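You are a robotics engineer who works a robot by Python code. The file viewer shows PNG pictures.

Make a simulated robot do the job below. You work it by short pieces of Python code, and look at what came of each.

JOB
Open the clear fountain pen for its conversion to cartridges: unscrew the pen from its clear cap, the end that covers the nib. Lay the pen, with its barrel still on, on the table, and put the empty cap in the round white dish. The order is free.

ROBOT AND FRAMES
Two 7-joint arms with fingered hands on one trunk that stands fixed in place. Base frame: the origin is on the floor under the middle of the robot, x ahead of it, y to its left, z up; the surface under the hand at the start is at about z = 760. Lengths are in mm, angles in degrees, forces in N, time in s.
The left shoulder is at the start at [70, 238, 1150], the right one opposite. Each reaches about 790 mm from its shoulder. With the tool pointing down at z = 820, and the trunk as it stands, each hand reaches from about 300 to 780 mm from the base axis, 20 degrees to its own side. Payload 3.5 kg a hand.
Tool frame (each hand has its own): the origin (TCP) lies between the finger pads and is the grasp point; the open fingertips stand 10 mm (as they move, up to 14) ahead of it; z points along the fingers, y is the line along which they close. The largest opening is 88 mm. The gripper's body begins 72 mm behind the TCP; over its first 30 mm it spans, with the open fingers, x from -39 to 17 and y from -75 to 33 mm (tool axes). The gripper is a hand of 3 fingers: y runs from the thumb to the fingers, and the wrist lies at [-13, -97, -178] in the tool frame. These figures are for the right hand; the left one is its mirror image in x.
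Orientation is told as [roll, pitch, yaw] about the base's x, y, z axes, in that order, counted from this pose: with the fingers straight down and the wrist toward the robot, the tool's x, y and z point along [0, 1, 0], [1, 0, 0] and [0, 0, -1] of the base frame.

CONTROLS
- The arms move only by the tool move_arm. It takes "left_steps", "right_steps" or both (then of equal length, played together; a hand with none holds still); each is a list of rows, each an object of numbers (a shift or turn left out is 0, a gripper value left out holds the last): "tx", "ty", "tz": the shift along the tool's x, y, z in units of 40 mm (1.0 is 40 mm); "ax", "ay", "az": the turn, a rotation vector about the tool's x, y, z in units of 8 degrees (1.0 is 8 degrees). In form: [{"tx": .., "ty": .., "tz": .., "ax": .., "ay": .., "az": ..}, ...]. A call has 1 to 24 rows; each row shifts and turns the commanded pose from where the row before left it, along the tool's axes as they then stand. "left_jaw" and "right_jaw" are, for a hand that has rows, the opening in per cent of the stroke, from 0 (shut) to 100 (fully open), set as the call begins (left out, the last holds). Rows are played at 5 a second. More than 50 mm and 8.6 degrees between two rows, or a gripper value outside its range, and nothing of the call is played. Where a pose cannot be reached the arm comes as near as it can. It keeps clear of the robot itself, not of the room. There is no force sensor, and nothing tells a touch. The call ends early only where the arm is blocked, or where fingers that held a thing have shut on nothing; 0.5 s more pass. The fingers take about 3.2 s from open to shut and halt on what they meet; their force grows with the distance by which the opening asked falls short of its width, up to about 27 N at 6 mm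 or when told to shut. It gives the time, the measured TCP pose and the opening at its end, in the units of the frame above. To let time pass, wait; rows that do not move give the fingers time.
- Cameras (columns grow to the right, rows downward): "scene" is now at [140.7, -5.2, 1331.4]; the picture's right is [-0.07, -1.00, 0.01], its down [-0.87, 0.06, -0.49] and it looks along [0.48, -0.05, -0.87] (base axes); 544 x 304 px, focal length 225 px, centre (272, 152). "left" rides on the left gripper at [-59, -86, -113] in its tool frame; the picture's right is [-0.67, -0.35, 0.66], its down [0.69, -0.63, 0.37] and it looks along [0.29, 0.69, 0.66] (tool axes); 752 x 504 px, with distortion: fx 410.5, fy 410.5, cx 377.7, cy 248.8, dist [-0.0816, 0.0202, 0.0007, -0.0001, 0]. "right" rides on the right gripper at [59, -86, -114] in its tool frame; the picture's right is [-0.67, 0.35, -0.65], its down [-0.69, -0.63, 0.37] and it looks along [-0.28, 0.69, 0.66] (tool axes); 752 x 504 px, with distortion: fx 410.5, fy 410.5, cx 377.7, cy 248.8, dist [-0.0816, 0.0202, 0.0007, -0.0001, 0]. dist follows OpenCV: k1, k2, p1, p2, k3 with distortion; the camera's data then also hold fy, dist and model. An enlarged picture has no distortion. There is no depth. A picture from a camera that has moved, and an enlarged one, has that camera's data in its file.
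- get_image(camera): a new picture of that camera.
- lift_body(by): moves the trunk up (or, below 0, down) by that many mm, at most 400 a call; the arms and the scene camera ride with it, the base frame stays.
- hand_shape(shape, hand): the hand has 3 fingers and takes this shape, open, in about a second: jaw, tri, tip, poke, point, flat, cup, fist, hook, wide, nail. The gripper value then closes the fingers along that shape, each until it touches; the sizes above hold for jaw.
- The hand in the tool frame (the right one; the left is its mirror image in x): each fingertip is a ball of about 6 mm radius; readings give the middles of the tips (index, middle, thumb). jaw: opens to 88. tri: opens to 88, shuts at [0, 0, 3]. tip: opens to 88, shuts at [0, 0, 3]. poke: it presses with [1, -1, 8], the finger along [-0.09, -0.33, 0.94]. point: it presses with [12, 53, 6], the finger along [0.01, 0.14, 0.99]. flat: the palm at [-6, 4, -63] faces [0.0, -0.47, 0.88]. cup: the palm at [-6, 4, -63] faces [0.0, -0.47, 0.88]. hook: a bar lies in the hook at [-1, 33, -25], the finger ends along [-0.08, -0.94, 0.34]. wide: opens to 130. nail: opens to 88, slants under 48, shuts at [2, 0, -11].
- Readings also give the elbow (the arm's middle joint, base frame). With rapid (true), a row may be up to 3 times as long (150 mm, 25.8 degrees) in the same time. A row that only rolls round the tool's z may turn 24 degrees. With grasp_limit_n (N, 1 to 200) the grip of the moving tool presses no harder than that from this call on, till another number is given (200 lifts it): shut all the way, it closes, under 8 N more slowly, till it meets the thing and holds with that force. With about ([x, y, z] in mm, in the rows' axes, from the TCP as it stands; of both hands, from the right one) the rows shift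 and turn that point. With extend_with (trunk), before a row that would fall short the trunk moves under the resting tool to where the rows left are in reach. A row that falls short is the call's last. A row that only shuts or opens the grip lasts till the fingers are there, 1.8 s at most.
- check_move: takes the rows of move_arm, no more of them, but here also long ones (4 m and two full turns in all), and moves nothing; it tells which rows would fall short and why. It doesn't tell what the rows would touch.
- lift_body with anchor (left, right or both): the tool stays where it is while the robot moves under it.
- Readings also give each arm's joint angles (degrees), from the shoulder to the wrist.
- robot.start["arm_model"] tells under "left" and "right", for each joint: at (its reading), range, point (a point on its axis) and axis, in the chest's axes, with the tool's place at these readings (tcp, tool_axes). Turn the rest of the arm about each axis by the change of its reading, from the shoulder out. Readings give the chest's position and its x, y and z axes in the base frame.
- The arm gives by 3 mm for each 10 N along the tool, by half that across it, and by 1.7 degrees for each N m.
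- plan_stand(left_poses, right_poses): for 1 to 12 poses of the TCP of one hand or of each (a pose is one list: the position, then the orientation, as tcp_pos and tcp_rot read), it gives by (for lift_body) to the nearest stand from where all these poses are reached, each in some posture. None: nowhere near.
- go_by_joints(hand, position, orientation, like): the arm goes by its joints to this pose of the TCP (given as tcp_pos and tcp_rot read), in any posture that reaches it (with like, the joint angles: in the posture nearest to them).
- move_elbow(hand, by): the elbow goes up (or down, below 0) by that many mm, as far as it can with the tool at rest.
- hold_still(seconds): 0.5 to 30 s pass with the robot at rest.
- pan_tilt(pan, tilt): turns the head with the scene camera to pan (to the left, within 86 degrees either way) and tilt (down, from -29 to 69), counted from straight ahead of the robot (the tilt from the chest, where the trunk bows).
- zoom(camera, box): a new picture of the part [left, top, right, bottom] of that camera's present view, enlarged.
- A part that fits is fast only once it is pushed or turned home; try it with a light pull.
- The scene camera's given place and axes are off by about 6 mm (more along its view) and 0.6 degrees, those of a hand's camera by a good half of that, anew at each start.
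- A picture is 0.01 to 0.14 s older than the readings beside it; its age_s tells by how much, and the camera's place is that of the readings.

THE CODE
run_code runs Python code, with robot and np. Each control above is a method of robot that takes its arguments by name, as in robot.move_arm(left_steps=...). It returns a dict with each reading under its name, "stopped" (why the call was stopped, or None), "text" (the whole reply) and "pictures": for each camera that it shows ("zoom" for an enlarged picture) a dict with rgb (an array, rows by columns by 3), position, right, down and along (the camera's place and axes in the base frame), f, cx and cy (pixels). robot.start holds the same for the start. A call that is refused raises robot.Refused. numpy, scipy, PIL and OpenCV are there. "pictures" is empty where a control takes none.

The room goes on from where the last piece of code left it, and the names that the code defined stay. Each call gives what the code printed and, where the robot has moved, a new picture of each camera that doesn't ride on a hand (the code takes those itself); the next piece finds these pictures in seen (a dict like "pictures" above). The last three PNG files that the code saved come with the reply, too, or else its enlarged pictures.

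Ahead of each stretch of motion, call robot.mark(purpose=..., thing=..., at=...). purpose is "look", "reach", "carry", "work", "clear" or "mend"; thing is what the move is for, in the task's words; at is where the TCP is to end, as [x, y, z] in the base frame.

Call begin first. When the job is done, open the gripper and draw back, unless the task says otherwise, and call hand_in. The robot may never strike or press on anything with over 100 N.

Request:
begin()

```text
The code runs in /workdir/runs/start0.
t: 0.0
left_tcp_pos: [486.4, 278.0, 1050.9]
left_tcp_rot: [-0.1, 0.1, 0.1]
left_opening: 87.4
left_shape: jaw
left_fingertips: [[-4.7, 48.9, 2.2], [8.9, 50.2, 3.0], [-0.6, -50.6, 0.6]]
left_joint angles: [58.2, 80.5, -29.7, 123.0, 99.2, -100.3, 85.3]
left_elbow: [210.0, 504.3, 1153.2]
right_tcp_pos: [439.2, -128.5, 1050.6]
right_tcp_rot: [-0.1, -0.1, 0.0]
right_opening: 87.8
right_shape: jaw
right_fingertips: [[5.1, 49.3, 2.3], [-8.5, 50.4, 3.0], [-0.4, -50.3, 0.4]]
right_joint angles: [93.4, 65.6, -63.8, 132.6, 102.8, -109.9, 123.1]
right_elbow: [303.7, -426.3, 1218.0]
trunk travel left (down, up): [-225.0, 229.0]
chest position: [15.8, 0.9, 1148.4]
chest axes: [[0.9898, -0.0001, -0.1425], [0.0, 1.0, -0.0005], [0.1425, 0.0005, 0.9898]]
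head pan, tilt: [-4.3, 52.7]
at 0 s; pictures: scene
```

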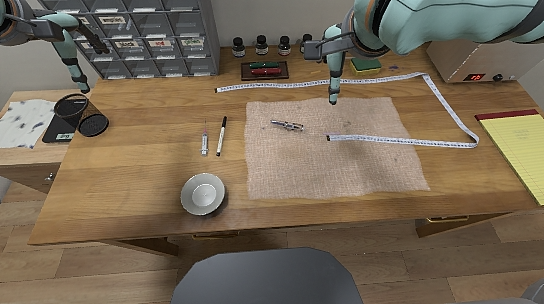

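```python
from PIL import Image
import json
s=robot.start
print(s.keys())
print({k:v for k,v in s['pictures']['scene'].items() if k!='rgb'})
print(s['arm_model'])
def save(p,name):
    Image.fromarray(np.asarray(p['rgb']).astype(np.uint8)).save(name)
z=robot.zoom(camera='scene',box=[257,105,317,145]); 
print(z['text'])
zp=z['pictures']['zoom']; print({k:v for k,v in zp.items() if k!='rgb'}, zp['rgb'].shape)
save(zp,'z1.png')
z2=robot.zoom(camera='scene',box=[160,70,440,230]); save(z2['pictures']['zoom'],'z2.png')
```

```text
dict_keys(['stopped', 'text', 't', 'left_tcp_pos', 'left_tcp_rot', 'left_opening', 'left_shape', 'left_fingertips', 'left_joint angles', 'left_elbow', 'right_tcp_pos', 'right_tcp_rot', 'right_opening', 'right_shape', 'right_fingertips', 'right_joint angles', 'right_elbow', 'trunk travel left (down, up)', 'chest position', 'chest axes', 'head pan, tilt', 'pictures', 'arm_model'])
{'position': array([ 140.7,   -5.2, 1331.4]), 'right': array([-0.0741, -0.9972,  0.0112]), 'down': array([-0.8717,  0.0593, -0.4864]), 'along': array([ 0.4843, -0.0458, -0.8737]), 'f': 225.2, 'cx': 272.0, 'cy': 152.0, 'age_s': 0.032}
{'left': {'at': [58.2, 80.48, -29.73, 123.02, 99.25, -100.29, 85.31], 'range': [[-66.0, 170.0], [-23.0, 147.0], [-147.0, 147.0], [2.0, 144.0], [-164.0, 164.0], [-164.0, 164.0], [-172.0, 172.0]], 'point': [[36.4, 172.4, 0.9], [53.3, 237.0, 10.0], [87.8, 320.4, 13.6], [192.3, 504.6, 33.9], [259.5, 447.5, 71.6], [354.8, 290.6, 135.6], [393.9, 290.7, 96.9]], 'axis': [[0.001, -0.9552, -0.296], [0.5246, -0.2515, 0.8133], [-0.3818, -0.9234, -0.0393], [0.4006, -0.127, -0.9074], [-0.4903, 0.8069, -0.3294], [-0.9625, -0.0717, -0.2615], [-0.7107, -0.0007, 0.7035]], 'slides': [False, False, False, False, False, False, False], 'tcp': [476.4, 278.0, -26.4], 'tool_axes':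 [[-0.001, 1.0, -0.0001], [0.9895, 0.001, 0.1443], [0.1443, 0.0001, -0.9895]]}, 'right': {'at': [93.37, 65.64, -63.79, 132.64, 102.84, -109.93, 123.07], 'range': [[-66.0, 170.0], [-23.0, 147.0], [-147.0, 147.0], [2.0, 144.0], [-164.0, 164.0], [-164.0, 164.0], [-172.0, 172.0]], 'point': [[36.4, -173.6, 0.8], [56.3, -234.8, 20.9], [116.0, -298.3, 44.4], [274.0, -426.1, 107.5], [302.9, -335.8, 121.7], [307.9, -141.6, 128.3], [347.0, -141.5, 89.6]], 'axis': [[-0.0008, -0.9555, 0.295], [0.0617, -0.2945, -0.9537], [0.6613, -0.7036, 0.2601], [-0.3856, -0.0215, 0.9224], [0.0253, 0.9991, 0.0338], [0.8656, 0.4731, 0.1642], [0.7111, 0.0003, -0.7031]], 'slides': [False, False, False, False, False, False, False], 'tcp': [429.5, -128.8, -33.7], 'tool_axes': [[-0.0007, 1.0, -0.0003], [0.9895, 0.0007, 0.1447], [0.1447, -0.0001, -0.9895]]}}
7.60 times; it has an f, cx and cy of its own
{'position': array([ 140.7,   -5.2, 1331.4]), 'right': array([-0.0741, -0.9972,  0.0112]), 'down': array([-0.8717,  0.0593, -0.4864]), 'along': array([ 0.4843, -0.0458, -0.8737]), 'f': 1711.6, 'cx': 158.0, 'cy': 357.2, 'age_s': 0.032} (304, 544, 3)
at 0 s; pictures: z1.png, z2.png
```

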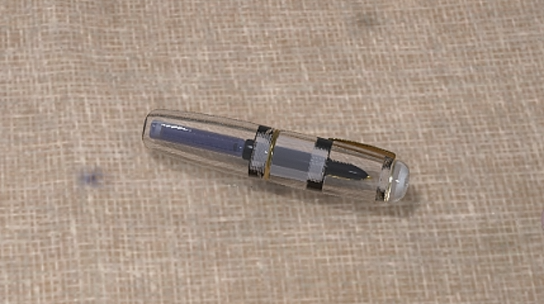

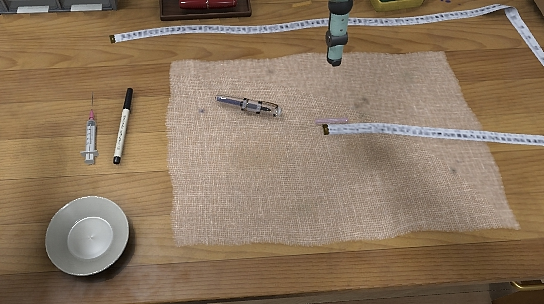

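```python
import cv2
from scipy.spatial.transform import Rotation as Rot
np.set_printoptions(precision=2,suppress=True,linewidth=160)
def ray(p,u,v):
    if 'dist' in p and p['dist'] is not None and np.any(np.array(p['dist'])!=0):
        K=np.array([[p['f'],0,p['cx']],[0,p.get('fy',p['f']),p['cy']],[0,0,1.]])
        x,y=cv2.undistortPoints(np.array([[[u,v]]],float),K,np.array(p['dist'],float))[0,0]
    else:
        x,y=(u-p['cx'])/p['f'],(v-p['cy'])/p['f']
    d=np.array(p['along'])+x*np.array(p['right'])+y*np.array(p['down'])
    return np.array(p['position'],float),d/np.linalg.norm(d)
def onz(p,u,v,z):
    o,d=ray(p,u,v); return o+d*(z-o[2])/d[2]
def proj(p,X):
    r=np.array(X,float)-p['position']
    c=np.array([r@p['right'],r@p['down'],r@p['along']])
    if 'dist' in p and p['dist'] is not None:
        K=np.array([[p['f'],0,p['cx']],[0,p.get('fy',p['f']),p['cy']],[0,0,1.]])
        return cv2.projectPoints(c.reshape(1,3),np.zeros(3),np.zeros(3),K,np.array(p['dist'],float))[0].ravel()
    return np.array([p['cx']+p['f']*c[0]/c[2],p['cy']+p['f']*c[1]/c[2]])
for n,(u,v) in dict(barrel_end=(144,129),ring=(271,154),capend=(409,182),top=(277,130),bot=(267,180)).items():
    print(n,onz(zp,u,v,770))
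p2=z2['pictures']['zoom']
print('dish',onz(p2,87,236,785),onz(p2,45,236,785),onz(p2,130,236,785),onz(p2,90,238,763))
for c in ['left','right']:
    r=robot.get_image(camera=c); p=r['pictures'][c]; save(p,c+'.png'); print({k:v for k,v in p.items() if k!='rgb'})
z=robot.zoom(camera='scene',box=[267,113,307,137]); zp3=z['pictures']['zoom']
Image.fromarray(zp3['rgb']).resize((1088,608),Image.LANCZOS).save('z1.png')
```

```text
barrel_end [557.88 -36.81 770.  ]
ring [542.11 -86.93 770.  ]
capend [ 524.85 -140.46  770.  ]
top [553.83 -90.62 770.  ]
bot [529.58 -83.98 770.  ]
dish [334.67 148.55 785.  ] [338.55 203.54 785.  ] [330.69  92.12 785.  ] [339.33 150.44 763.  ]
{'position': array([ 400. ,  220.1, 1166.3]), 'right': array([-0.35, -0.67, -0.65]), 'down': array([-0.63,  0.68, -0.37]), 'along': array([ 0.69,  0.29, -0.66]), 'f': 410.5, 'cx': 377.7, 'cy': 248.8, 'fy': 410.5, 'dist': array([-0.08,  0.02,  0.  , -0.  ,  0.  ]), 'model': 'radial', 'age_s': 0.028}
{'position': array([ 353.7,  -68.8, 1165.7]), 'right': array([ 0.35, -0.67,  0.66]), 'down': array([-0.63, -0.69, -0.36]), 'along': array([ 0.69, -0.29, -0.66]), 'f': 410.5, 'cx': 377.7, 'cy': 248.8, 'fy': 410.5, 'dist': array([-0.08,  0.02,  0.  , -0.  ,  0.  ]), 'model': 'radial', 'age_s': 0.044}
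at 0 s; pictures: left.png, right.png, z1.png
```

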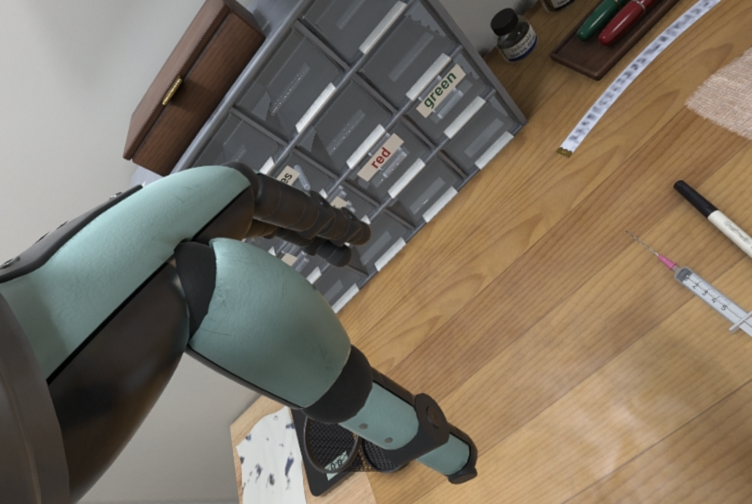

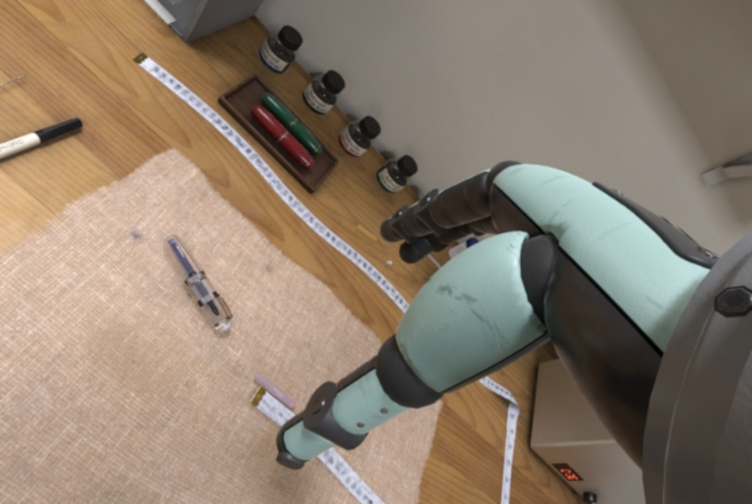

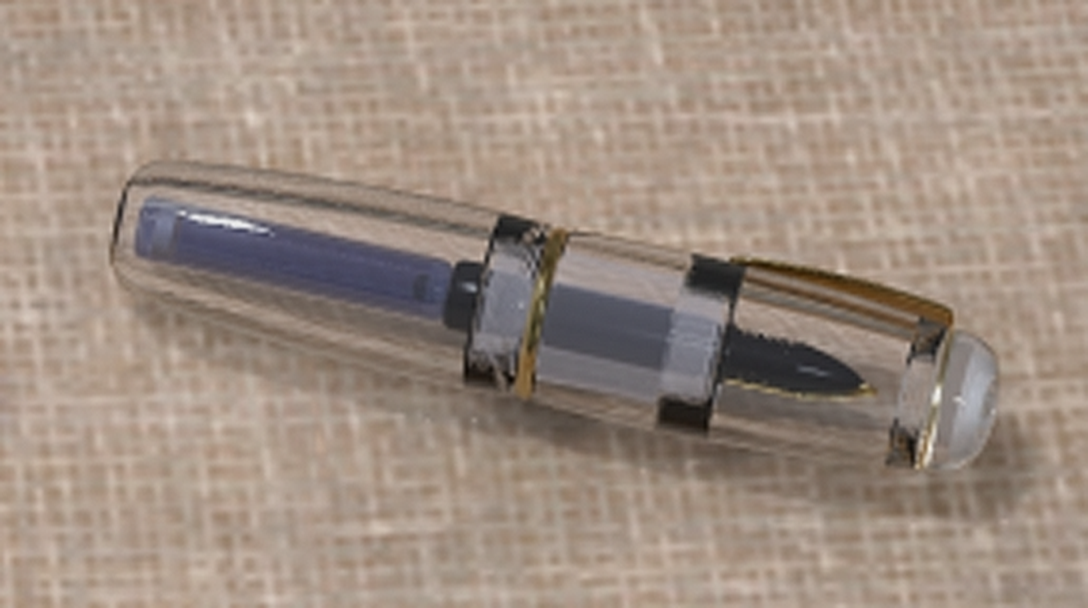

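```python
z=robot.zoom(camera='right',box=[115,225,285,345]); zr=z['pictures']['zoom']; print(z['text'], zr['rgb'].shape, zr['f'])
Image.fromarray(zr['rgb']).resize((1504,1008),Image.LANCZOS).save('z1.png')
z=robot.zoom(camera='scene',box=[300,115,360,155]); save(z['pictures']['zoom'],'z2.png')
z=robot.zoom(camera='scene',box=[155,165,255,225]); zd=z['pictures']['zoom']; save(zd,'z3.png')
```

```text
4.05 times; it has an f, cx and cy of its own (503, 752, 3) 1663.3
at 0 s; pictures: z1.png, z2.png, z3.png
```

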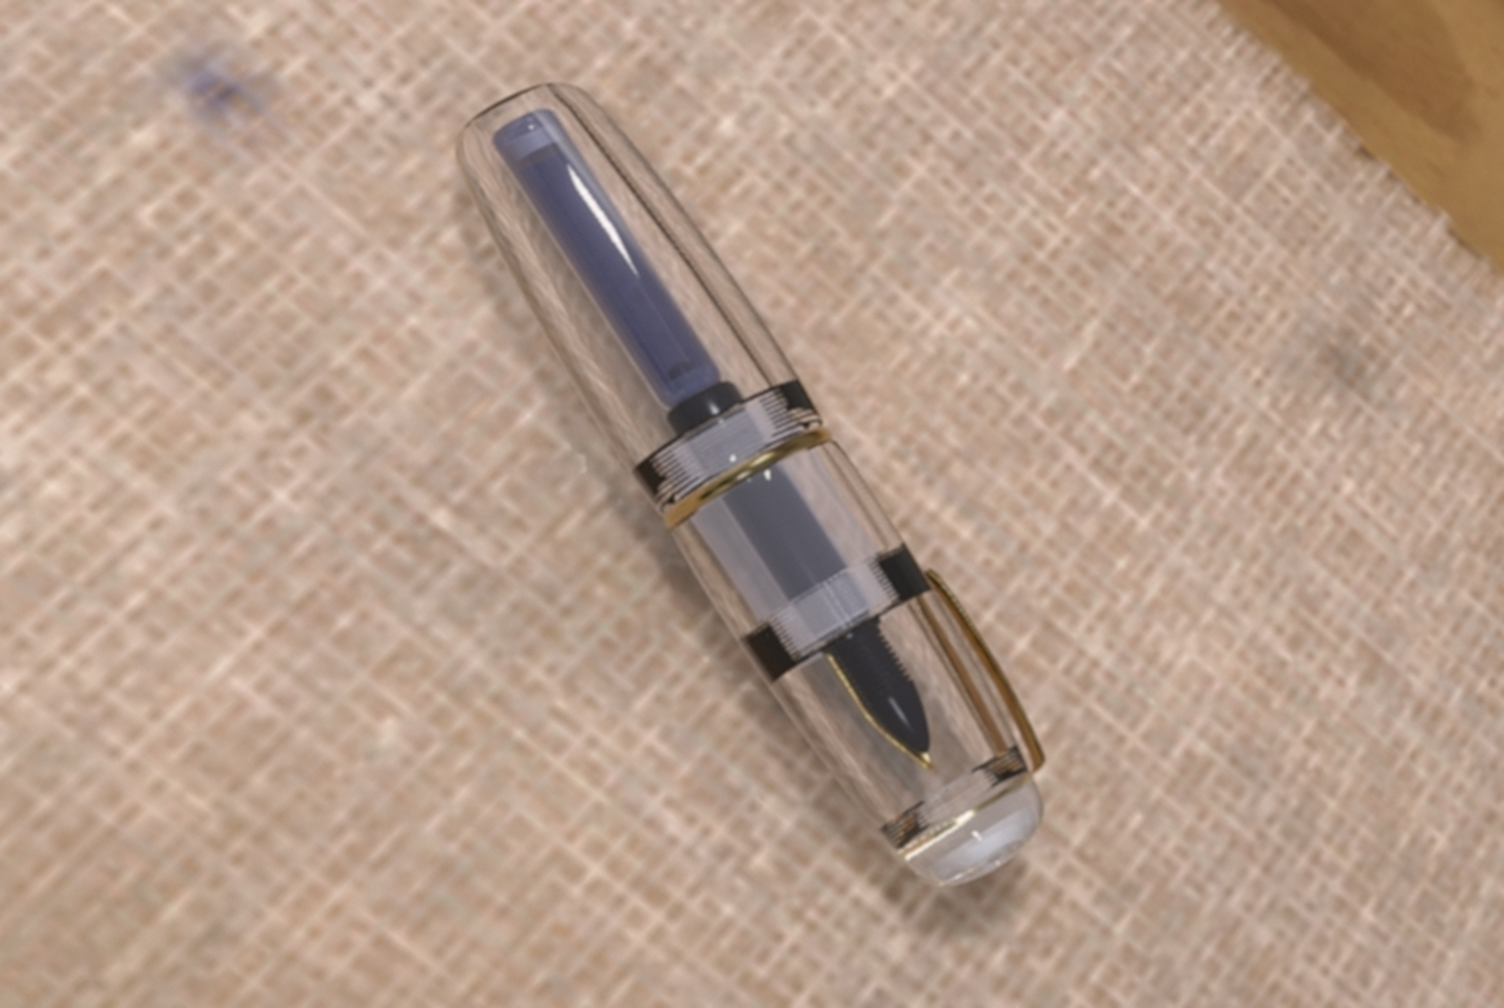

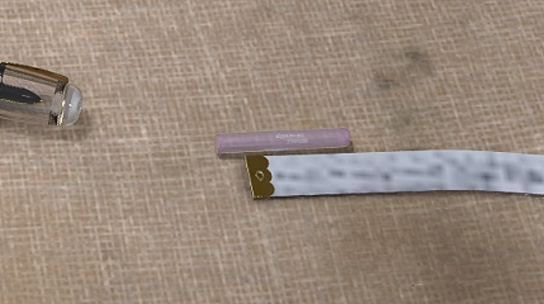

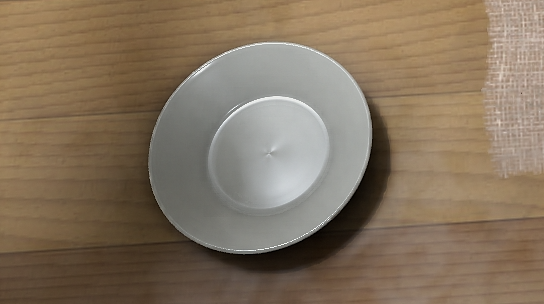

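```python
def tri(*obs):
    A=np.zeros((3,3));b=np.zeros(3);rs=[]
    for p,u,v in obs:
        o,d=ray(p,u,v);M=np.eye(3)-np.outer(d,d);A+=M;b+=M@o;rs.append((o,d))
    X=np.linalg.solve(A,b)
    return X,[round(float(np.linalg.norm(np.cross(X-o,d))),2) for o,d in rs]
F=dict(bend=((118,222),(503,100)),cart=((140,226),(523,125)),nib=((874,391),(933,766)),ringc=((542,314),(750,479)),thr=((700,343),(836,612)),capring=((937,399),(968,816)),capend=((998,410),(994,868)))
for n,(a,b) in F.items():
    print(n,tri((zp3,a[0]/2,a[1]/2),(zr,b[0]/2,b[1]/2)), onz(zp3,a[0]/2,a[1]/2,771), onz(zr,b[0]/2,b[1]/2,771))
print('stain',tri((zp,90,178),(zr,215/2,88/2)))
print('stain2',tri((zp,361,20),(zr,1345/2,360/2)))
o=zr['position']
D=np.linalg.norm(onz(zr,375,240,771)-o)
def ang(p,a,b):
    return np.arccos(ray(p,*a)[1]@ray(p,*b)[1])
for n,a,b in [('ring',(670,526),(830,436)),('thr',(748,640),(906,546)),('capring',(902,857),(1033,778)),('barrel mid',(543,325),(698,236)),('bar end',(460,165),(592,97)),('clip',(835,760),(1000,662))]:
    print(n,D*ang(zr,np.array(a)/2,np.array(b)/2))
```

```text
bend (array([573.03, -36.27, 752.97]), [2.16, 2.16]) [557.93 -36.89 771.  ] [564.9  -36.02 771.  ]
cart (array([574.25, -39.48, 749.75]), [1.73, 1.73]) [557.15 -39.52 771.  ] [564.11 -39.64 771.  ]
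nib (array([ 549.33, -131.33,  739.05]), [0.91, 0.91]) [ 527.05 -125.34  771.  ] [ 534.92 -125.84  771.  ]
ringc (array([560.43, -89.51, 744.65]), [1.38, 1.38]) [540.9  -86.89 771.  ] [548.12 -87.06 771.  ]
thr (array([ 553.44, -108.61,  746.17]), [1.34, 1.34]) [ 535.39 -105.39  771.  ] [ 542.12 -105.09  771.  ]
capring (array([ 546.32, -138.7 ,  740.84]), [0.9, 0.9]) [ 525.39 -132.71  771.  ] [ 532.86 -132.93  771.  ]
capend (array([ 541.2 , -144.96,  745.14]), [1.04, 1.04]) [ 523.33 -139.77  771.  ] [ 529.89 -139.33  771.  ]
stain (array([554.99, -12.71, 743.78]), [1.73, 1.73])
stain2 (array([ 651.88, -143.17,  718.5 ]), [0.81, 0.81])
ring 20.362671647325044
thr 20.54011367503306
capring 17.185794723918438
barrel mid 19.60895077474835
bar end 16.04593507453326
clip 21.581381086603784
at 0 s; pictures: none, as the robot has not moved
```

```python
R0=np.array([[0,1,0],[1,0,0],[0,0,-1.]]).T
def rpy2R(r): return Rot.from_euler('xyz',r,degrees=True).as_matrix()@R0
def R2rpy(R): return Rot.from_matrix(R@R0.T).as_euler('xyz',degrees=True)
def rv(v): return Rot.from_rotvec(np.radians(np.array(v,float))).as_matrix()
AM=s['arm_model']
state=dict(s)
def pose(h,st=None):
    st=st or state
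    return np.array(st[h+'_tcp_pos'],float),rpy2R(st[h+'_tcp_rot'])
def rodr(a,t):
    K=np.array([[0,-a[2],a[1]],[a[2],0,-a[0]],[-a[1],a[0],0]]);return np.eye(3)+np.sin(t)*K+(1-np.cos(t))*K@K
MD={}
for h in AM:
    m=AM[h]; ax=np.array(m['axis']); ax/=np.linalg.norm(ax,axis=1)[:,None]
    MD[h]=dict(at=np.array(m['at']),ax=ax,pt=np.array(m['point']),tcp=np.array(m['tcp']),T=np.array(m['tool_axes']).T,rng=np.array(m['range']))
def fk(h,q,st=None):
    st=st or state
    m=MD[h];C=np.array(st['chest axes']).T;c=np.array(st['chest position'])
    R=C.copy();t=c.copy();P=[];A=[]
    for i in range(7):
        p=R@m['pt'][i]+t;a=R@m['ax'][i];P.append(p);A.append(a)
        Q=rodr(a/np.linalg.norm(a),np.radians(q[i]-m['at'][i]));R=Q@R;t=Q@(t-p)+p
    return R@m['tcp']+t,R@m['T'],np.array(P),np.array(A)
for h in AM:
    p,R,P,A=fk(h,s[h+'_joint angles']);print(p,R2rpy(R));print((P-p)@R);print(A@R)
def row(p0,R0_,p1,R1):
    d=R0_.T@(p1-p0)/40;w=np.degrees(Rot.from_matrix(R0_.T@R1).as_rotvec())/8
    return dict(tx=float(d[0]),ty=float(d[1]),tz=float(d[2]),ax=float(w[0]),ay=float(w[1]),az=float(w[2]))
def rows(ps): return [row(*ps[i],*ps[i+1]) for i in range(len(ps)-1)]
pl=pose('left')
Rg=rpy2R([0,0,-18.7])
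r=robot.check_move(left_steps=rows([pl,(np.array([553,-62,850.]),Rg),(np.array([553,-62,772.]),Rg)]),right_steps=rows([pose('right'),(np.array([440,-280,1000.]),rpy2R([45,0,0])),(np.array([440,-280,1000.]),rpy2R([45,0,0]))]))
print(r)
print(robot.plan_stand(left_poses=[[553,-62,772,0,0,-18.7]]))
```

```text
[ 483.82  279.17 1054.55] [ 0.01 -0.17  0.1 ]
[[-105.12 -431.75  -90.81]
 [ -40.55 -413.6   -97.3 ]
 [  42.8  -378.83  -95.8 ]
 [ 226.85 -272.23 -100.61]
 [ 169.69 -200.34 -128.21]
 [  12.71  -96.94 -177.85]
 [  12.77  -63.83 -133.91]]
[[-0.96 -0.04  0.29]
 [-0.25  0.64 -0.73]
 [-0.92 -0.38 -0.02]
 [-0.13  0.26  0.96]
 [ 0.81 -0.53  0.26]
 [-0.07 -0.99  0.12]
 [-0.   -0.6  -0.8 ]]
[ 436.34 -127.64 1054.07] [ 0.01 -0.16  0.02]
[[ -44.88 -384.17  -91.12]
 [-106.07 -361.58 -108.17]
 [-169.54 -299.07 -122.81]
 [-297.26 -133.52 -162.42]
 [-206.96 -102.85 -172.22]
 [ -12.76  -96.89 -177.9 ]
 [ -12.68  -63.8  -133.94]]
[[-0.96  0.04 -0.29]
 [-0.3  -0.08  0.95]
 [-0.7   0.69 -0.16]
 [-0.02 -0.25 -0.97]
 [ 1.    0.03 -0.03]
 [ 0.47  0.88 -0.04]
 [-0.    0.6   0.8 ]]
{'stopped': None, 'text': 'every row is in reach\nleft fingertips at the last pose, as now bent (base frame): [[597.0, -82.0, 772.0], [602.0, -69.0, 771.0], [505.0, -45.0, 773.0]]\nright fingertips at the last pose, as now bent (base frame): [[488.0, -275.0, 1004.0], [489.0, -284.0, 993.0], [389.0, -279.0, 1001.0]]', 'every row is in reach': '', 'left fingertips at the last pose, as now bent (base frame)': [[597.0, -82.0, 772.0], [602.0, -69.0, 771.0], [505.0, -45.0, 773.0]], 'right fingertips at the last pose, as now bent (base frame)': [[488.0, -275.0, 1004.0], [489.0, -284.0, 993.0], [389.0, -279.0, 1001.0]], 'pictures': {}}
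{'stopped': None, 'text': 'by: -100.0', 'by': -100.0, 'pictures': {}}
at 0 s; pictures: scene
```

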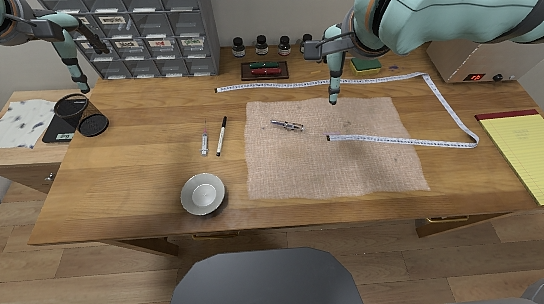

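```python
def ik(h,p,R,q0,it=40,st=None,bias=0.0):
    m=MD[h];q=np.array(q0,float);lo=m['rng'][:,0]+3;hi=m['rng'][:,1]-3;mid=(lo+hi)/2
    for k in range(it):
        t,T,P,A=fk(h,q,st)
        e=np.r_[(p-t)/200,Rot.from_matrix(R@T.T).as_rotvec()]
        J=np.r_[np.cross(A,t-P).T/200,A.T]
        Ji=J.T@np.linalg.inv(J@J.T+1e-3*np.eye(6))
        dq=Ji@e
        if bias and k<it//2:
            x=(q-mid)/((hi-lo)/2); dq+=(np.eye(7)-Ji@J)@(-bias*x**7)
        n=np.abs(dq).max()
        if n>.2:dq*=.2/n
        q=np.clip(q+np.degrees(dq),lo,hi)
        if np.linalg.norm(e)<2e-3 and (not bias or k>=6):break
    return q,np.linalg.norm(e)
def interp(a,b,n):
    w=Rot.from_matrix(a[1].T@b[1]).as_rotvec()
    return [(a[0]+(b[0]-a[0])*k/n,a[1]@Rot.from_rotvec(w*k/n).as_matrix()) for k in range(1,n+1)]
def track(h,ps,q,st=None):
    out=[]
    for p,R in ps:
        q,e=ik(h,p,R,q,st=st,bias=.1);out.append((q,e))
    return out
o=track('left',interp(pl,(np.array([553,-62,772.]),Rg),12),s['left_joint angles']);print(o[-1],fk('left',o[-1][0])[2])
def axial(h,yaw,down):
    # tool z toward the other side, y forward
    return rpy2R([(90-down)*(1 if h=='right' else -1),0,yaw])
print(axial('right',-30,0))
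for h,sg in (('right',1),):
  for P0 in ([480,-60,1000],[520,-100,980],[450,-20,1000],[520,-100,1080]):
    for yaw in (-20,-40):
      for down in (0,20):
        Pw=np.array(P0,float);Ra=axial(h,yaw*sg,down)
        o=track(h,interp(pose(h),(Pw,Ra),12),s[h+'_joint angles']);q0=o[-1][0]
        res=[]
        for d in (1,-1):
            oo=track(h,[(Pw,Ra@rv([0,0,d*a])) for a in range(10,361,10)],q0)
            n=next((i for i,(q,e) in enumerate(oo) if e>.01),36);res.append(n*10*d)
        print(h,P0,yaw,down,q0.round(),round(o[-1][1],3),res)
```

```text
(array([ 64.78,  13.77, -65.3 ,  70.92,  46.63, -72.28,  76.21]), np.float64(2.5761167715025706e-06)) [[  51.96  173.3  1144.02]
 [  71.33  237.31 1152.33]
 [ 146.78  243.51 1103.07]
 [ 326.92  229.59  990.74]
 [ 385.79  157.72  966.93]
 [ 465.26  -18.88  949.86]
 [ 496.63  -29.43  905.91]]
[[ 0.    0.87  0.5 ]
 [ 0.   -0.5   0.87]
 [ 1.    0.   -0.  ]]
right [480, -60, 1000] -20 0 [ 16.  30. -25. 126.  16. -34. 122.] 0.0 [60, -310]
right [480, -60, 1000] -20 20 [ 29.  42. -30. 132.  30. -62. 132.] 0.0 [50, -320]
right [480, -60, 1000] -40 0 [  8.   8. -26. 129. -12. -47. 129.] 0.0 [70, -280]
right [480, -60, 1000] -40 20 [ 25.  21. -32. 135.  12. -88. 141.] 0.0 [50, -300]
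right [520, -100, 980] -20 0 [ 19.  36. -23. 117.  22. -22. 117.] 0.0 [70, -360]
right [520, -100, 980] -20 20 [ 30.  48. -29. 123.  32. -47. 126.] 0.0 [50, -320]
right [520, -100, 980] -40 0 [ 12.  16. -21. 122.  -9. -40. 133.] 0.0 [70, -290]
right [520, -100, 980] -40 20 [ 25.  29. -27. 129.  14. -75. 139.] 0.0 [60, -300]
right [450, -20, 1000] -20 0 [ 14.  23. -30. 130.   8. -39. 124.] 0.0 [60, -300]
right [450, -20, 1000] -20 20 [ 29.  32. -35. 136.  25. -72. 133.] 0.0 [50, -310]
right [450, -20, 1000] -40 0 [  5.   2. -34. 130. -22. -48. 130.] 0.0 [60, -270]
right [450, -20, 1000] -40 20 [ 21.  10. -37. 136.   3. -91. 135.] 0.0 [50, -300]
right [520, -100, 1080] -20 0 [ 28.  40. -17. 126.  34. -41. 126.] 0.0 [50, -330]
right [520, -100, 1080] -20 20 [ 43.  56. -27. 129.  48. -60. 135.] 0.0 [40, -340]
right [520, -100, 1080] -40 0 [ 25.  20. -18. 133.   9. -65. 136.] 0.0 [60, -300]
right [520, -100, 1080] -40 20 [ 40.  33. -22. 135.  36. -98. 147.] 0.0 [40, -320]
at 0 s; pictures: none, as the robot has not moved
```

```python
def stroke(Pw,Ra,tilt,angs): return [(Pw,Ra@rv([0,0,a])@rv([0,-tilt,0])) for a in angs]
for tilt in (0,30,45):
  for P0,yaw in (([500,-80,1020],-20),):
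    Pw=np.array(P0,float);Ra=axial('right',yaw,0)
    S=stroke(Pw,Ra,tilt,range(40,-330,-10))
    o=track('right',interp(pose('right'),S[0],12),s['right_joint angles']);q0=o[-1][0]
    oo=track('right',S,q0)
    print('tilt',tilt)
    for a,(q,e) in list(zip(range(40,-330,-10),oo))[::3]:
        P=fk('right',q)[2];print(a,q.round(),round(e,3),P[3].round(),P[4].round(),P[5].round())
    Lp=(Pw+Ra[:,2]*58,rpy2R([0,0,yaw]))
    S2=S[::3]
    r=robot.check_move(right_steps=rows([pose('right')]+S2),left_steps=rows([pl]+[Lp]*len(S2)));print(r['text'])
```

```text
tilt 0
40 [ 28.  34. -16. 128.  59. -71. 153.] 0.0 [ 191. -388.  916.] [ 262. -338.  956.] [ 362. -219. 1072.]
10 [ 19.  25. -15. 127.  39. -49. 117.] 0.0 [ 144. -353.  877.] [ 223. -311.  911.] [ 347. -214. 1024.]
-20 [ 17.  29. -19. 120.  24. -14.  89.] 0.0 [ 133. -370.  881.] [ 216. -325.  896.] [ 358. -217.  975.]
-50 [ 20.  33. -24. 108.   6.  19.  69.] 0.0 [ 152. -385.  896.] [ 238. -342.  893.] [ 390. -229.  938.]
-80 [ 27.  34. -25.  96. -12.  47.  51.] 0.0 [ 184. -384.  909.] [ 272. -349.  898.] [ 435. -246.  922.]
-110 [ 34.  35. -26.  86. -29.  70.  29.] 0.0 [ 221. -383.  931.] [ 311. -355.  917.] [ 482. -263.  933.]
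-140 [ 42.  38. -28.  80. -45.  86.   7.] 0.0 [ 252. -387.  960.] [ 344. -364.  950.] [ 517. -275.  967.]
-170 [ 48.  43. -31.  81. -58.  91. -12.] 0.0 [ 271. -399.  992.] [ 363. -375.  989.] [ 531. -281. 1016.]
-200 [ 51.  48. -33.  88. -69.  88. -26.] 0.0 [ 275. -418. 1021.] [ 365. -386. 1026.] [ 521. -277. 1065.]
-230 [ 52.  54. -34.  99. -82.  77. -33.] 0.0 [ 268. -439. 1043.] [ 352. -396. 1055.] [ 489. -265. 1102.]
-260 [ 52.  60. -37. 112. -98.  63. -33.] 0.0 [ 256. -459. 1061.] [ 332. -402. 1074.] [ 443. -249. 1118.]
-290 [  52.   65.  -43.  123. -125.   50.  -27.] 0.0 [ 244. -472. 1073.] [ 310. -404. 1080.] [ 397. -232. 1107.]
-320 [  42.   60.  -39.  129. -161.   50.  -29.] 0.001 [ 224. -467. 1027.] [ 285. -394. 1035.] [ 362. -219. 1073.]
every row is in reach
left fingertips at the last pose, as now bent (base frame): [[563.0, -46.0, 1020.0], [569.0, -34.0, 1019.0], [472.0, -8.0, 1021.0]]
right fingertips at the last pose, as now bent (base frame): [[537.0, -92.0, 994.0], [530.0, -88.0, 983.0], [463.0, -66.0, 1054.0]]
tilt 30
40 [ 67.  68. -54. 118.  91. -56. 141.] 0.0 [ 269. -465. 1127.] [ 335. -396. 1131.] [ 422. -223. 1142.]
10 [ 54.  63. -45. 129.  53. -64. 147.] 0.0 [ 255. -464. 1072.] [ 310. -385. 1082.] [ 368. -203. 1114.]
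-20 [ 37.  51. -37. 133.  17. -62. 130.] 0.0 [ 218. -441.  981.] [ 272. -364.  998.] [ 335. -191. 1060.]
-50 [ 25.  41. -35. 127. -28. -39. 119.] 0.0 [ 170. -416.  924.] [ 235. -347.  934.] [ 331. -189.  996.]
-80 [  22.   38.  -34.  115. -103.  -29.  161.] 0.0 [ 156. -402.  908.] [ 232. -343.  903.] [ 357. -199.  938.]
-110 [ 52.  54. -74. 101. -94. -78. 169.] 0.062 [ 260. -434. 1020.] [ 320. -376.  973.] [ 407. -217.  902.]
-140 [  69.   52.  -94.   85.  -94. -102.  169.] 0.046 [ 308. -406. 1069.] [ 373. -366. 1011.] [ 468. -239.  898.]
-170 [  77.   49. -101.   74. -104. -112.  163.] 0.0 [ 329. -386. 1098.] [ 404. -360. 1044.] [ 522. -259.  926.]
-200 [  87.   50. -108.   70. -117. -110.  144.] 0.0 [ 342. -374. 1141.] [ 423. -356. 1094.] [ 556. -271.  980.]
-230 [  99.   53. -117.   75. -134.  -94.  119.] 0.0 [ 340. -375. 1198.] [ 423. -355. 1155.] [ 560. -272. 1044.]
-260 [ 113.   57. -128.   87. -148.  -68.   92.] 0.0 [ 323. -374. 1263.] [ 405. -349. 1220.] [ 533. -263. 1102.]
-290 [ 129.   57. -141.  102. -152.  -37.   60.] 0.0 [ 298. -362. 1324.] [ 373. -332. 1273.] [ 483. -244. 1138.]
-320 [ 131.   63. -137.  118. -142.    2.    9.] 0.0 [ 279. -384. 1331.] [ 342. -339. 1276.] [ 422. -222. 1142.]
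every row is in reach
left fingertips at the last pose, as now bent (base frame): [[563.0, -46.0, 1020.0], [569.0, -34.0, 1019.0], [472.0, -8.0, 1021.0]]
right fingertips at the last pose, as now bent (base frame): [[537.0, -89.0, 993.0], [528.0, -92.0, 983.0], [463.0, -66.0, 1054.0]]
tilt 45
40 [ 79.  66. -62. 110. 109. -67. 129.] 0.0 [ 293. -444. 1160.] [ 362. -377. 1164.] [ 455. -207. 1172.]
10 [ 75.  67. -61. 127.  69. -70. 145.] 0.0 [ 285. -451. 1148.] [ 336. -369. 1149.] [ 383. -181. 1152.]
-20 [ 57.  57. -53. 135.  33. -86. 143.] 0.0 [ 274. -441. 1060.] [ 311. -353. 1067.] [ 331. -162. 1097.]
-50 [ 43.  51. -56. 133. -13. -77. 132.] 0.0 [ 240. -432.  992.] [ 279. -344.  991.] [ 311. -155. 1021.]
-80 [ 38.  48. -59. 120. -59. -67. 139.] 0.0 [ 220. -426.  967.] [ 269. -346.  947.] [ 330. -162.  945.]
-110 [ 41.  46. -64. 103. -92. -76. 155.] 0.0 [ 235. -414.  968.] [ 294. -349.  931.] [ 382. -180.  889.]
-140 [  52.   44.  -72.   83. -104.  -98.  165.] 0.0 [ 276. -394.  994.] [ 344. -348.  945.] [ 453. -206.  868.]
-170 [  64.   42.  -81.   66. -107. -119.  165.] 0.0 [ 316. -368. 1032.] [ 393. -341.  982.] [ 524. -232.  888.]
-200 [  76.   41.  -93.   55. -113. -129.  154.] 0.0 [ 344. -348. 1081.] [ 429. -334. 1038.] [ 577. -251.  943.]
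-230 [  90.   45. -106.   58. -129. -117.  127.] 0.0 [ 355. -346. 1148.] [ 443. -333. 1113.] [ 596. -259. 1019.]
-260 [ 107.   50. -122.   72. -147.  -90.   96.] 0.0 [ 345. -351. 1231.] [ 432. -331. 1197.] [ 578. -252. 1095.]
-290 [ 127.   51. -140.   90. -156.  -56.   67.] 0.0 [ 316. -335. 1318.] [ 398. -310. 1275.] [ 526. -233. 1151.]
-320 [ 142.   50. -144.  110. -161.  -17.   40.] 0.238 [ 280. -316. 1375.] [ 351. -277. 1324.] [ 451. -183. 1186.]
right hand would fall short: row 13 (row 13: joint 3, 5 at its end (1 is at the shoulder); short by 1.0 mm and 7.0 degrees; another posture of the arm reaches the last pose; with extend_with the robot looks for a place from which the rows are in reach)
left fingertips at the last pose, as now bent (base frame): [[563.0, -46.0, 1020.0], [569.0, -34.0, 1019.0], [472.0, -8.0, 1021.0]]
right fingertips at the last pose, as now bent (base frame): [[537.0, -88.0, 992.0], [528.0, -95.0, 983.0], [462.0, -66.0, 1054.0]]
at 0 s; pictures: scene
```

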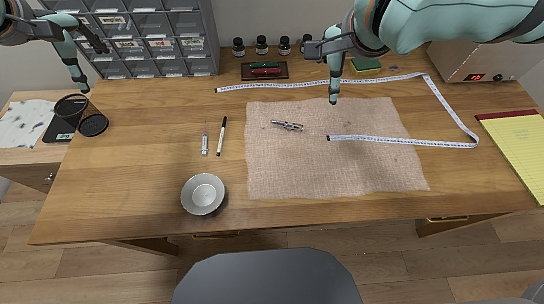

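```python
def Z(cam,box):
    return robot.zoom(camera=cam,box=[int(round(b)) for b in box])['pictures']['zoom']
def G(cam): return robot.get_image(camera=cam)['pictures'][cam]
L0=G('left');Rr0=G('right')
tl=Z('left',[505,110,631,194]);tr=Z('right',[78,18,204,102]);ts=Z('scene',[172,66,262,116])
save(tl,'z1.png');save(tr,'z2.png');save(ts,'z3.png')
fl0=Z('left',[290,200,416,284]);thl0=Z('left',[395,418,521,502])
fr0=Z('right',[345,195,471,279]);thr0=Z('right',[235,400,361,484])
cl0=Z('left',[560,20,752,280]);cr0=Z('right',[0,40,330,260]);cs0=Z('scene',[190,80,330,160])
```

```text
at 0 s; pictures: z1.png, z2.png, z3.png
```

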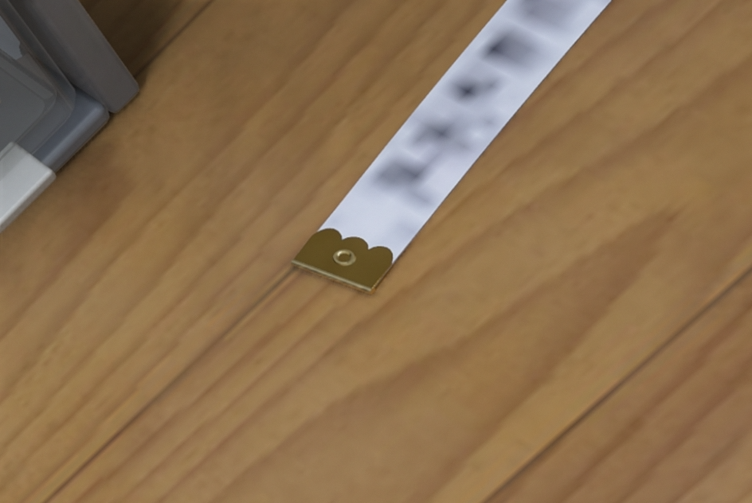

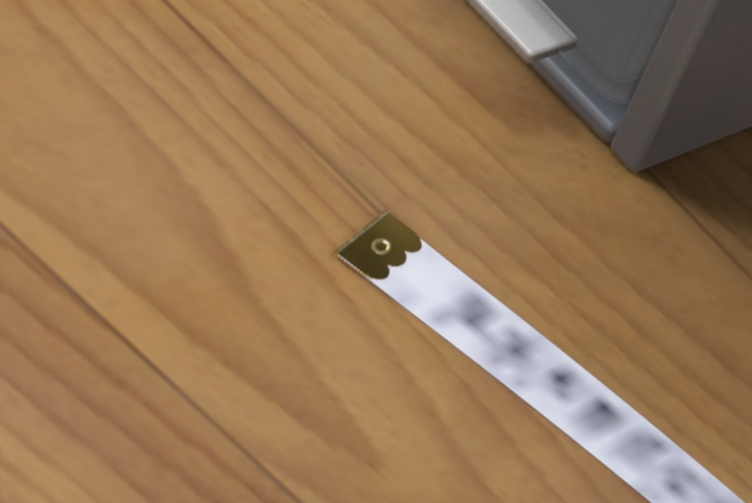

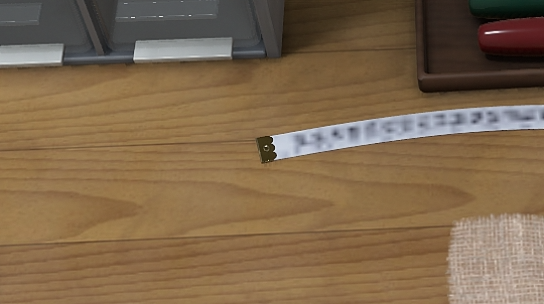

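```python
a,b,c=(tl,344,257.5),(tr,381,246.5),(ts,266,148)
print(tri(a,b),tri(a,c),tri(a,b,c))
for o in (a,b,c): print(onz(*o,761))
# dish
rim=[(149,160),(160,108),(193,73),(235,48),(275,42),(320,52),(355,82),(372,135),(360,180),(325,223),(285,246),(240,254),(195,241),(162,208)]
flo=[(209,160),(218,127),(245,104),(277,96),(310,107),(329,143),(320,178),(295,201),(262,210),(228,198)]
def circ(P):
    P=np.array(P)[:,:2];A=np.c_[2*P,np.ones(len(P))];x=np.linalg.lstsq(A,(P**2).sum(1),rcond=None)[0];r=np.sqrt(x[2]+x[:2]@x[:2]);return x[:2],r,np.std(np.linalg.norm(P-x[:2],axis=1))
print('floor',circ([onz(zd,*u,765) for u in flo]),onz(zd,269,153,764))
for zz in (770,775,780,785,790): print(zz,circ([onz(zd,*u,zz) for u in rim]))
def overlay(p,h,st,name,sc=1):
    im=cv2.resize(np.array(p['rgb']).astype(np.uint8),None,fx=sc,fy=sc,interpolation=cv2.INTER_CUBIC);t,R=pose(h,st)
    for f in st[h+'_fingertips']:
        X=t+R@np.array(f);u=proj(p,X)*sc;rr=6*p['f']/((X-p['position'])@p['along'])*sc
        cv2.circle(im,(int(u[0]),int(u[1])),int(rr),(255,0,0),1)
    Image.fromarray(im).save(name)
overlay(fl0,'left',s,'z1.png');overlay(thl0,'left',s,'z2.png');overlay(fr0,'right',s,'z3.png')
```

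```text
(array([709.08, 134.1 , 769.41]), [0.51, 0.51]) (array([707.05, 135.14, 767.88]), [3.23, 3.23]) (array([708.56, 135.  , 767.19]), [2.57, 1.39, 3.92])
[716.28 132.15 761.  ]
[715.92 138.3  761.  ]
[709.61 137.42 761.  ]
floor (array([339.59, 149.35]), np.float64(30.34803959439043), np.float64(0.41621388624904354)) [339.11 149.68 764.  ]
770 (array([342.93, 152.81]), np.float64(55.9052588112146), np.float64(0.5626247139942663))
775 (array([341.13, 151.41]), np.float64(55.407349487992605), np.float64(0.5576138063170895))
780 (array([339.33, 150.  ]), np.float64(54.909440164773045), np.float64(0.5526028986399106))
785 (array([337.53, 148.59]), np.float64(54.41153084155146), np.float64(0.5475919909627198))
790 (array([335.73, 147.18]), np.float64(53.91362151833237), np.float64(0.5425810832855436))
at 0 s; pictures: z1.png, z2.png, z3.png
```

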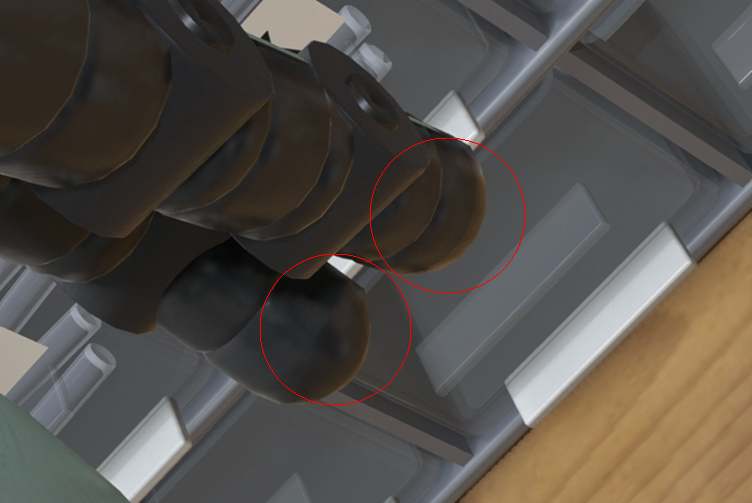

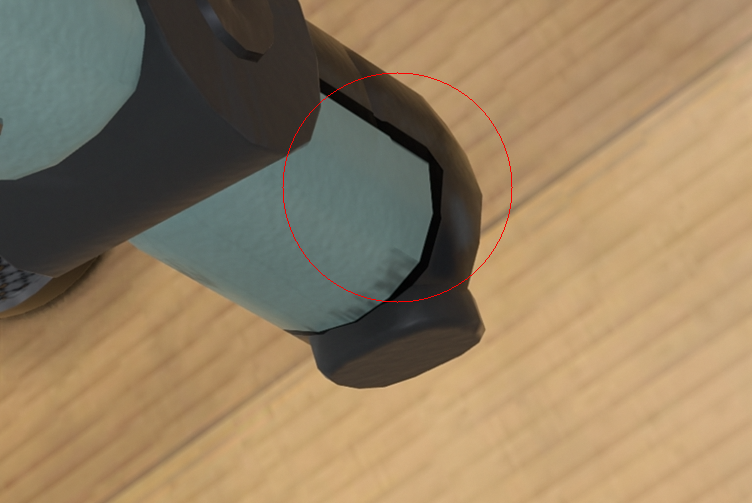

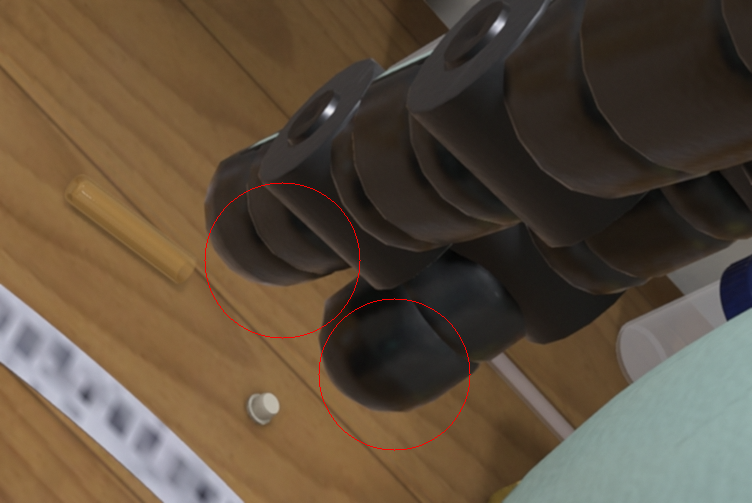

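```python
cmd={h:pose(h) for h in ('left','right')}
hist=[]
def ease(n,a=0.25):
    t=(np.arange(n)+.5)/n;v=np.minimum(1,np.minimum(t,1-t)/a+.15);c=np.cumsum(v);return c/c[-1]
def lerp(a,b,f):
    w=Rot.from_matrix(a[1].T@b[1]).as_rotvec();return (a[0]+(b[0]-a[0])*f,a[1]@Rot.from_rotvec(w*f).as_matrix())
def line(a,b,n): return [lerp(a,b,f) for f in ease(n)]
def show(r):
    print('t',r['t'],'stopped',r['stopped'])
    for h in ('left','right'):
        p,R=pose(h,r)
        print(h,p,r[h+'_tcp_rot'],'open',r[h+'_opening'],r[h+'_fingertips'],'q',r[h+'_joint angles'],'| err(tool)',cmd[h][1].T@(p-cmd[h][0]),np.degrees(Rot.from_matrix(cmd[h][1].T@R).as_rotvec()))
    print('chest',r['chest position']); print([l for l in r['text'].split('\n') if not l.startswith(('left_','right_','chest','t:','trunk','head'))])
def move(left=None,right=None,check=False,**kw):
    global state
    a={}
    for h,ps in (('left',left),('right',right)):
        if ps: a[h+'_steps']=rows([cmd[h]]+ps)
    if check:
        for k,v in a.items(): print(k,len(v),'max mm',max(40*np.linalg.norm([x['tx'],x['ty'],x['tz']]) for x in v),'max deg',max(8*np.linalg.norm([x['ax'],x['ay'],x['az']]) for x in v))
        r=robot.check_move(**a);print(r['text']);return r['text'].startswith('every row')
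    r=robot.move_arm(**a,**kw)
    for h,ps in (('left',left),('right',right)):
        if ps: cmd[h]=ps[-1]
    state=r;hist.append(r);show(r);return r
yawW=-20
Pw=np.array([500,-80,1010.]);Ra=axial('right',yawW,0)
Rwait=(Pw-Ra[:,2]*150,Ra@rv([0,0,40]))
Lpre=(np.array([550,-62,875.]),rpy2R([0,0,-18.5]))
Lp=line(cmd['left'],Lpre,19);Rp=line(cmd['right'],Rwait,17)+[Rwait]*2
if move(Lp,Rp,check=True):
    robot.mark(purpose='reach',thing='barrel of the clear fountain pen',at=[552,-66,772])
    r=move(Lp,Rp,left_jaw=48,right_jaw=52)
    L1=G('left');R1=G('right');S1=G('scene');st1=state;save(L1,'left.png');save(R1,'right.png')
```

```text
left_steps 19 max mm 24.9257019883063 max deg 1.1947660008487522
right_steps 19 max mm 7.262686053876653 max deg 7.488959722147688
every row is in reach
left fingertips at the last pose, as now bent (base frame): [[594.0, -82.0, 875.0], [599.0, -69.0, 874.0], [502.0, -45.0, 876.0]]
right fingertips at the last pose, as now bent (base frame): [[487.0, -233.0, 984.0], [479.0, -229.0, 973.0], [412.0, -207.0, 1044.0]]
t 5.0 stopped None
left [548.1 -61.2 876.3] [0.3, 0.1, -18.3] open 40.6 [[-5.0, 27.3, 2.7], [8.8, 27.2, 2.8], [0.1, -27.5, 3.0]] q [71.4, 19.0, -59.1, 85.1, 60.3, -91.4, 83.2] | err(tool) [ 0.16 -2.06 -1.3 ] [ 0.1  0.3 -0.2]
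right [ 448.2 -219.2 1011.8] [89.9, 40.0, -20.0] open 45.1 [[4.7, 29.2, 2.2], [-9.4, 29.5, 3.8], [-0.7, -30.2, 2.4]] q [8.1, 90.0, -16.7, 132.9, 52.0, -14.1, 158.8] | err(tool) [ 0.69 -1.97  1.48] [ 0.  -0.1 -0. ]
chest [15.7, -1.1, 1147.5]
["left joints allow a turn about the tool's z of: [100.0, -80.0]", "right joints allow a turn about the tool's z of: [10.0, -360.0]"]
at 5 s; pictures: scene, left.png, right.png
```

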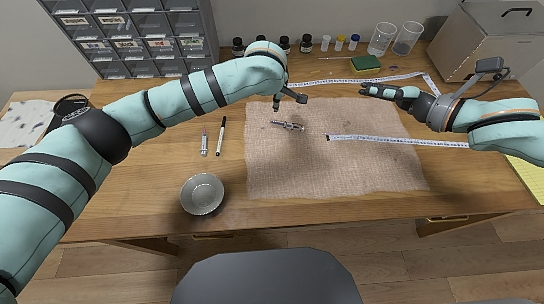

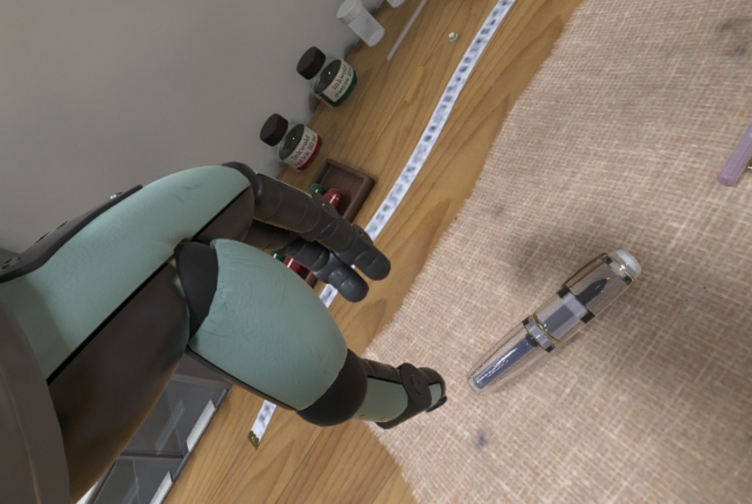

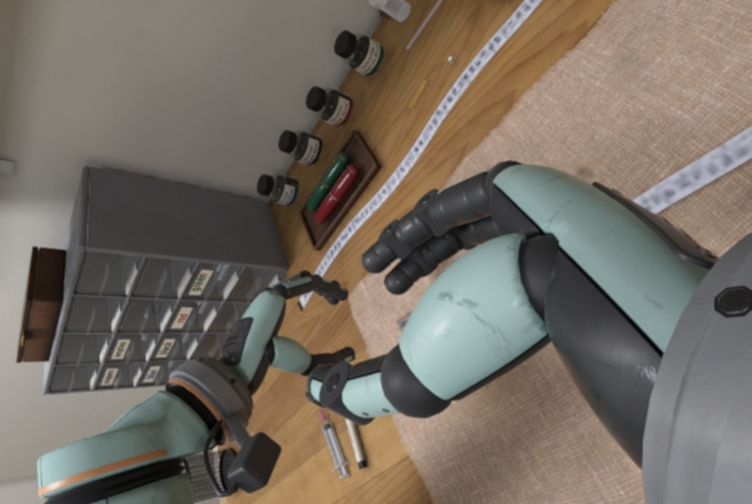

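```python
penL1=Z('left',[440,235,680,395]);Image.fromarray(penL1['rgb']).resize((1504,1006),Image.LANCZOS).save('z1.png')
fl1=Z('left',[300,228,426,312]);thl1=Z('left',[360,345,486,429]);fr1=Z('right',[335,218,461,302])
Ltiles=[Z('left',b) for b in ([376,0,752,252],[376,252,752,504],[180,300,484,504])]
Rtiles=[Z('right',b) for b in ([376,0,752,252],[280,252,656,504])]
Stiles=[Z('scene',b) for b in ([170,60,310,138],[290,50,430,128],[170,125,310,203],[290,115,430,193],[60,110,200,188],[120,165,260,243])]
def projN(p,X):
    r=X-p['position'];c=np.stack([r@p['right'],r@p['down'],r@p['along']],-1)
    x=c[...,0]/c[...,2];y=c[...,1]/c[...,2]
    if p.get('dist') is not None:
        k1,k2,p1,p2,k3=p['dist'];r2=x*x+y*y;d=1+k1*r2+k2*r2*r2
        x,y=x*d+2*p1*x*y+p2*(r2+2*x*x),y*d+p1*(r2+2*y*y)+2*p2*x*y
    u=np.stack([p['cx']+p['f']*x,p['cy']+p.get('fy',p['f'])*y],-1)
    return np.where((c[...,2]>0)[...,None],u,-1e4)
res=.6;xs=np.arange(850,260,-res);ys=np.arange(350,-400,-res);XX,YY=np.meshgrid(xs,ys,indexing='ij')
def ortho(p,z=763):
    u=projN(p,np.stack([XX,YY,np.full_like(XX,z)],-1)).astype(np.float32)-.5
    g=cv2.cvtColor(np.array(p['rgb']).astype(np.uint8),cv2.COLOR_RGB2GRAY).astype(np.float32)
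    H,W=g.shape;m=(u[...,0]>1)&(u[...,0]<W-2)&(u[...,1]>1)&(u[...,1]<H-2)
    sc=np.median(np.linalg.norm(np.diff(u,axis=0),axis=-1)[m[1:]]) if m.any() else 1
    if sc>1.2:g=cv2.GaussianBlur(g,(0,0),sc*.45)
    o=cv2.remap(g,u[...,0],u[...,1],cv2.INTER_LINEAR,borderMode=cv2.BORDER_REPLICATE)
    return cv2.GaussianBlur(o,(0,0),1.0)-cv2.GaussianBlur(o,(0,0),7),m
views=[('left',0,s,p) for p in (L0,cl0,tl)]+[('right',0,s,p) for p in (Rr0,cr0,tr,zr,fr0,thr0)]+[('left',1,st1,p) for p in Ltiles]+[('right',1,st1,p) for p in Rtiles]+[('scene',1,st1,p) for p in Stiles]
O=[ortho(v[3]) for v in views]
def match(i,j,hw=30,sr=30,step=45,thr=.6):
    (a,ma),(b,mb)=O[i],O[j];out=[]
    if (ma&mb).sum()<5000:return out
    for r in range(hw+sr,a.shape[0]-hw-sr,step):
        for c in range(hw+sr,a.shape[1]-hw-sr,step):
            if not(ma[r-hw:r+hw+1:hw,c-hw:c+hw+1:hw].all() and mb[r-hw:r+hw+1:hw,c-hw:c+hw+1:hw].all()):continue
            n=cv2.matchTemplate(b[r-hw-sr:r+hw+sr+1,c-hw-sr:c+hw+sr+1],a[r-hw:r+hw+1,c-hw:c+hw+1],cv2.TM_CCOEFF_NORMED)
            y,x=np.unravel_index(n.argmax(),n.shape)
            if n[y,x]<thr or min(x,y)<2 or max(x,y)>2*sr-2:continue
            n2=n.copy();n2[max(0,y-5):y+6,max(0,x-5):x+6]=-1
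            if n2.max()>n[y,x]-.15:continue
            dy=.5*(n[y-1,x]-n[y+1,x])/(n[y-1,x]-2*n[y,x]+n[y+1,x]);dx=.5*(n[y,x-1]-n[y,x+1])/(n[y,x-1]-2*n[y,x]+n[y,x+1])
            out.append((i,j,np.array([xs[r],ys[c],763]),np.array([xs[r]-(y+dy-sr)*res,ys[c]-(x+dx-sr)*res,763])))
    return out
Ms=[]
for i in range(len(views)):
    for j in range(i+1,len(views)):
        if views[i][:2]!=views[j][:2]: Ms+=match(i,j)
from collections import Counter
print(Counter((views[m[0]][:2],views[m[1]][:2]) for m in Ms))
```

```text
numpy/linalg/_linalg.py:2828: RuntimeWarning: overflow encountered in multiply
  s = (x.conj() * x).real
Counter({(('right', 0), ('scene', 1)): 145, (('left', 0), ('right', 0)): 112, (('right', 0), ('left', 1)): 79, (('right', 1), ('scene', 1)): 69, (('left', 1), ('scene', 1)): 48, (('right', 0), ('right', 1)): 43, (('left', 0), ('scene', 1)): 26, (('left', 0), ('left', 1)): 21, (('left', 1), ('right', 1)): 15, (('left', 0), ('right', 1)): 14})
at 5 s; pictures: z1.png
```

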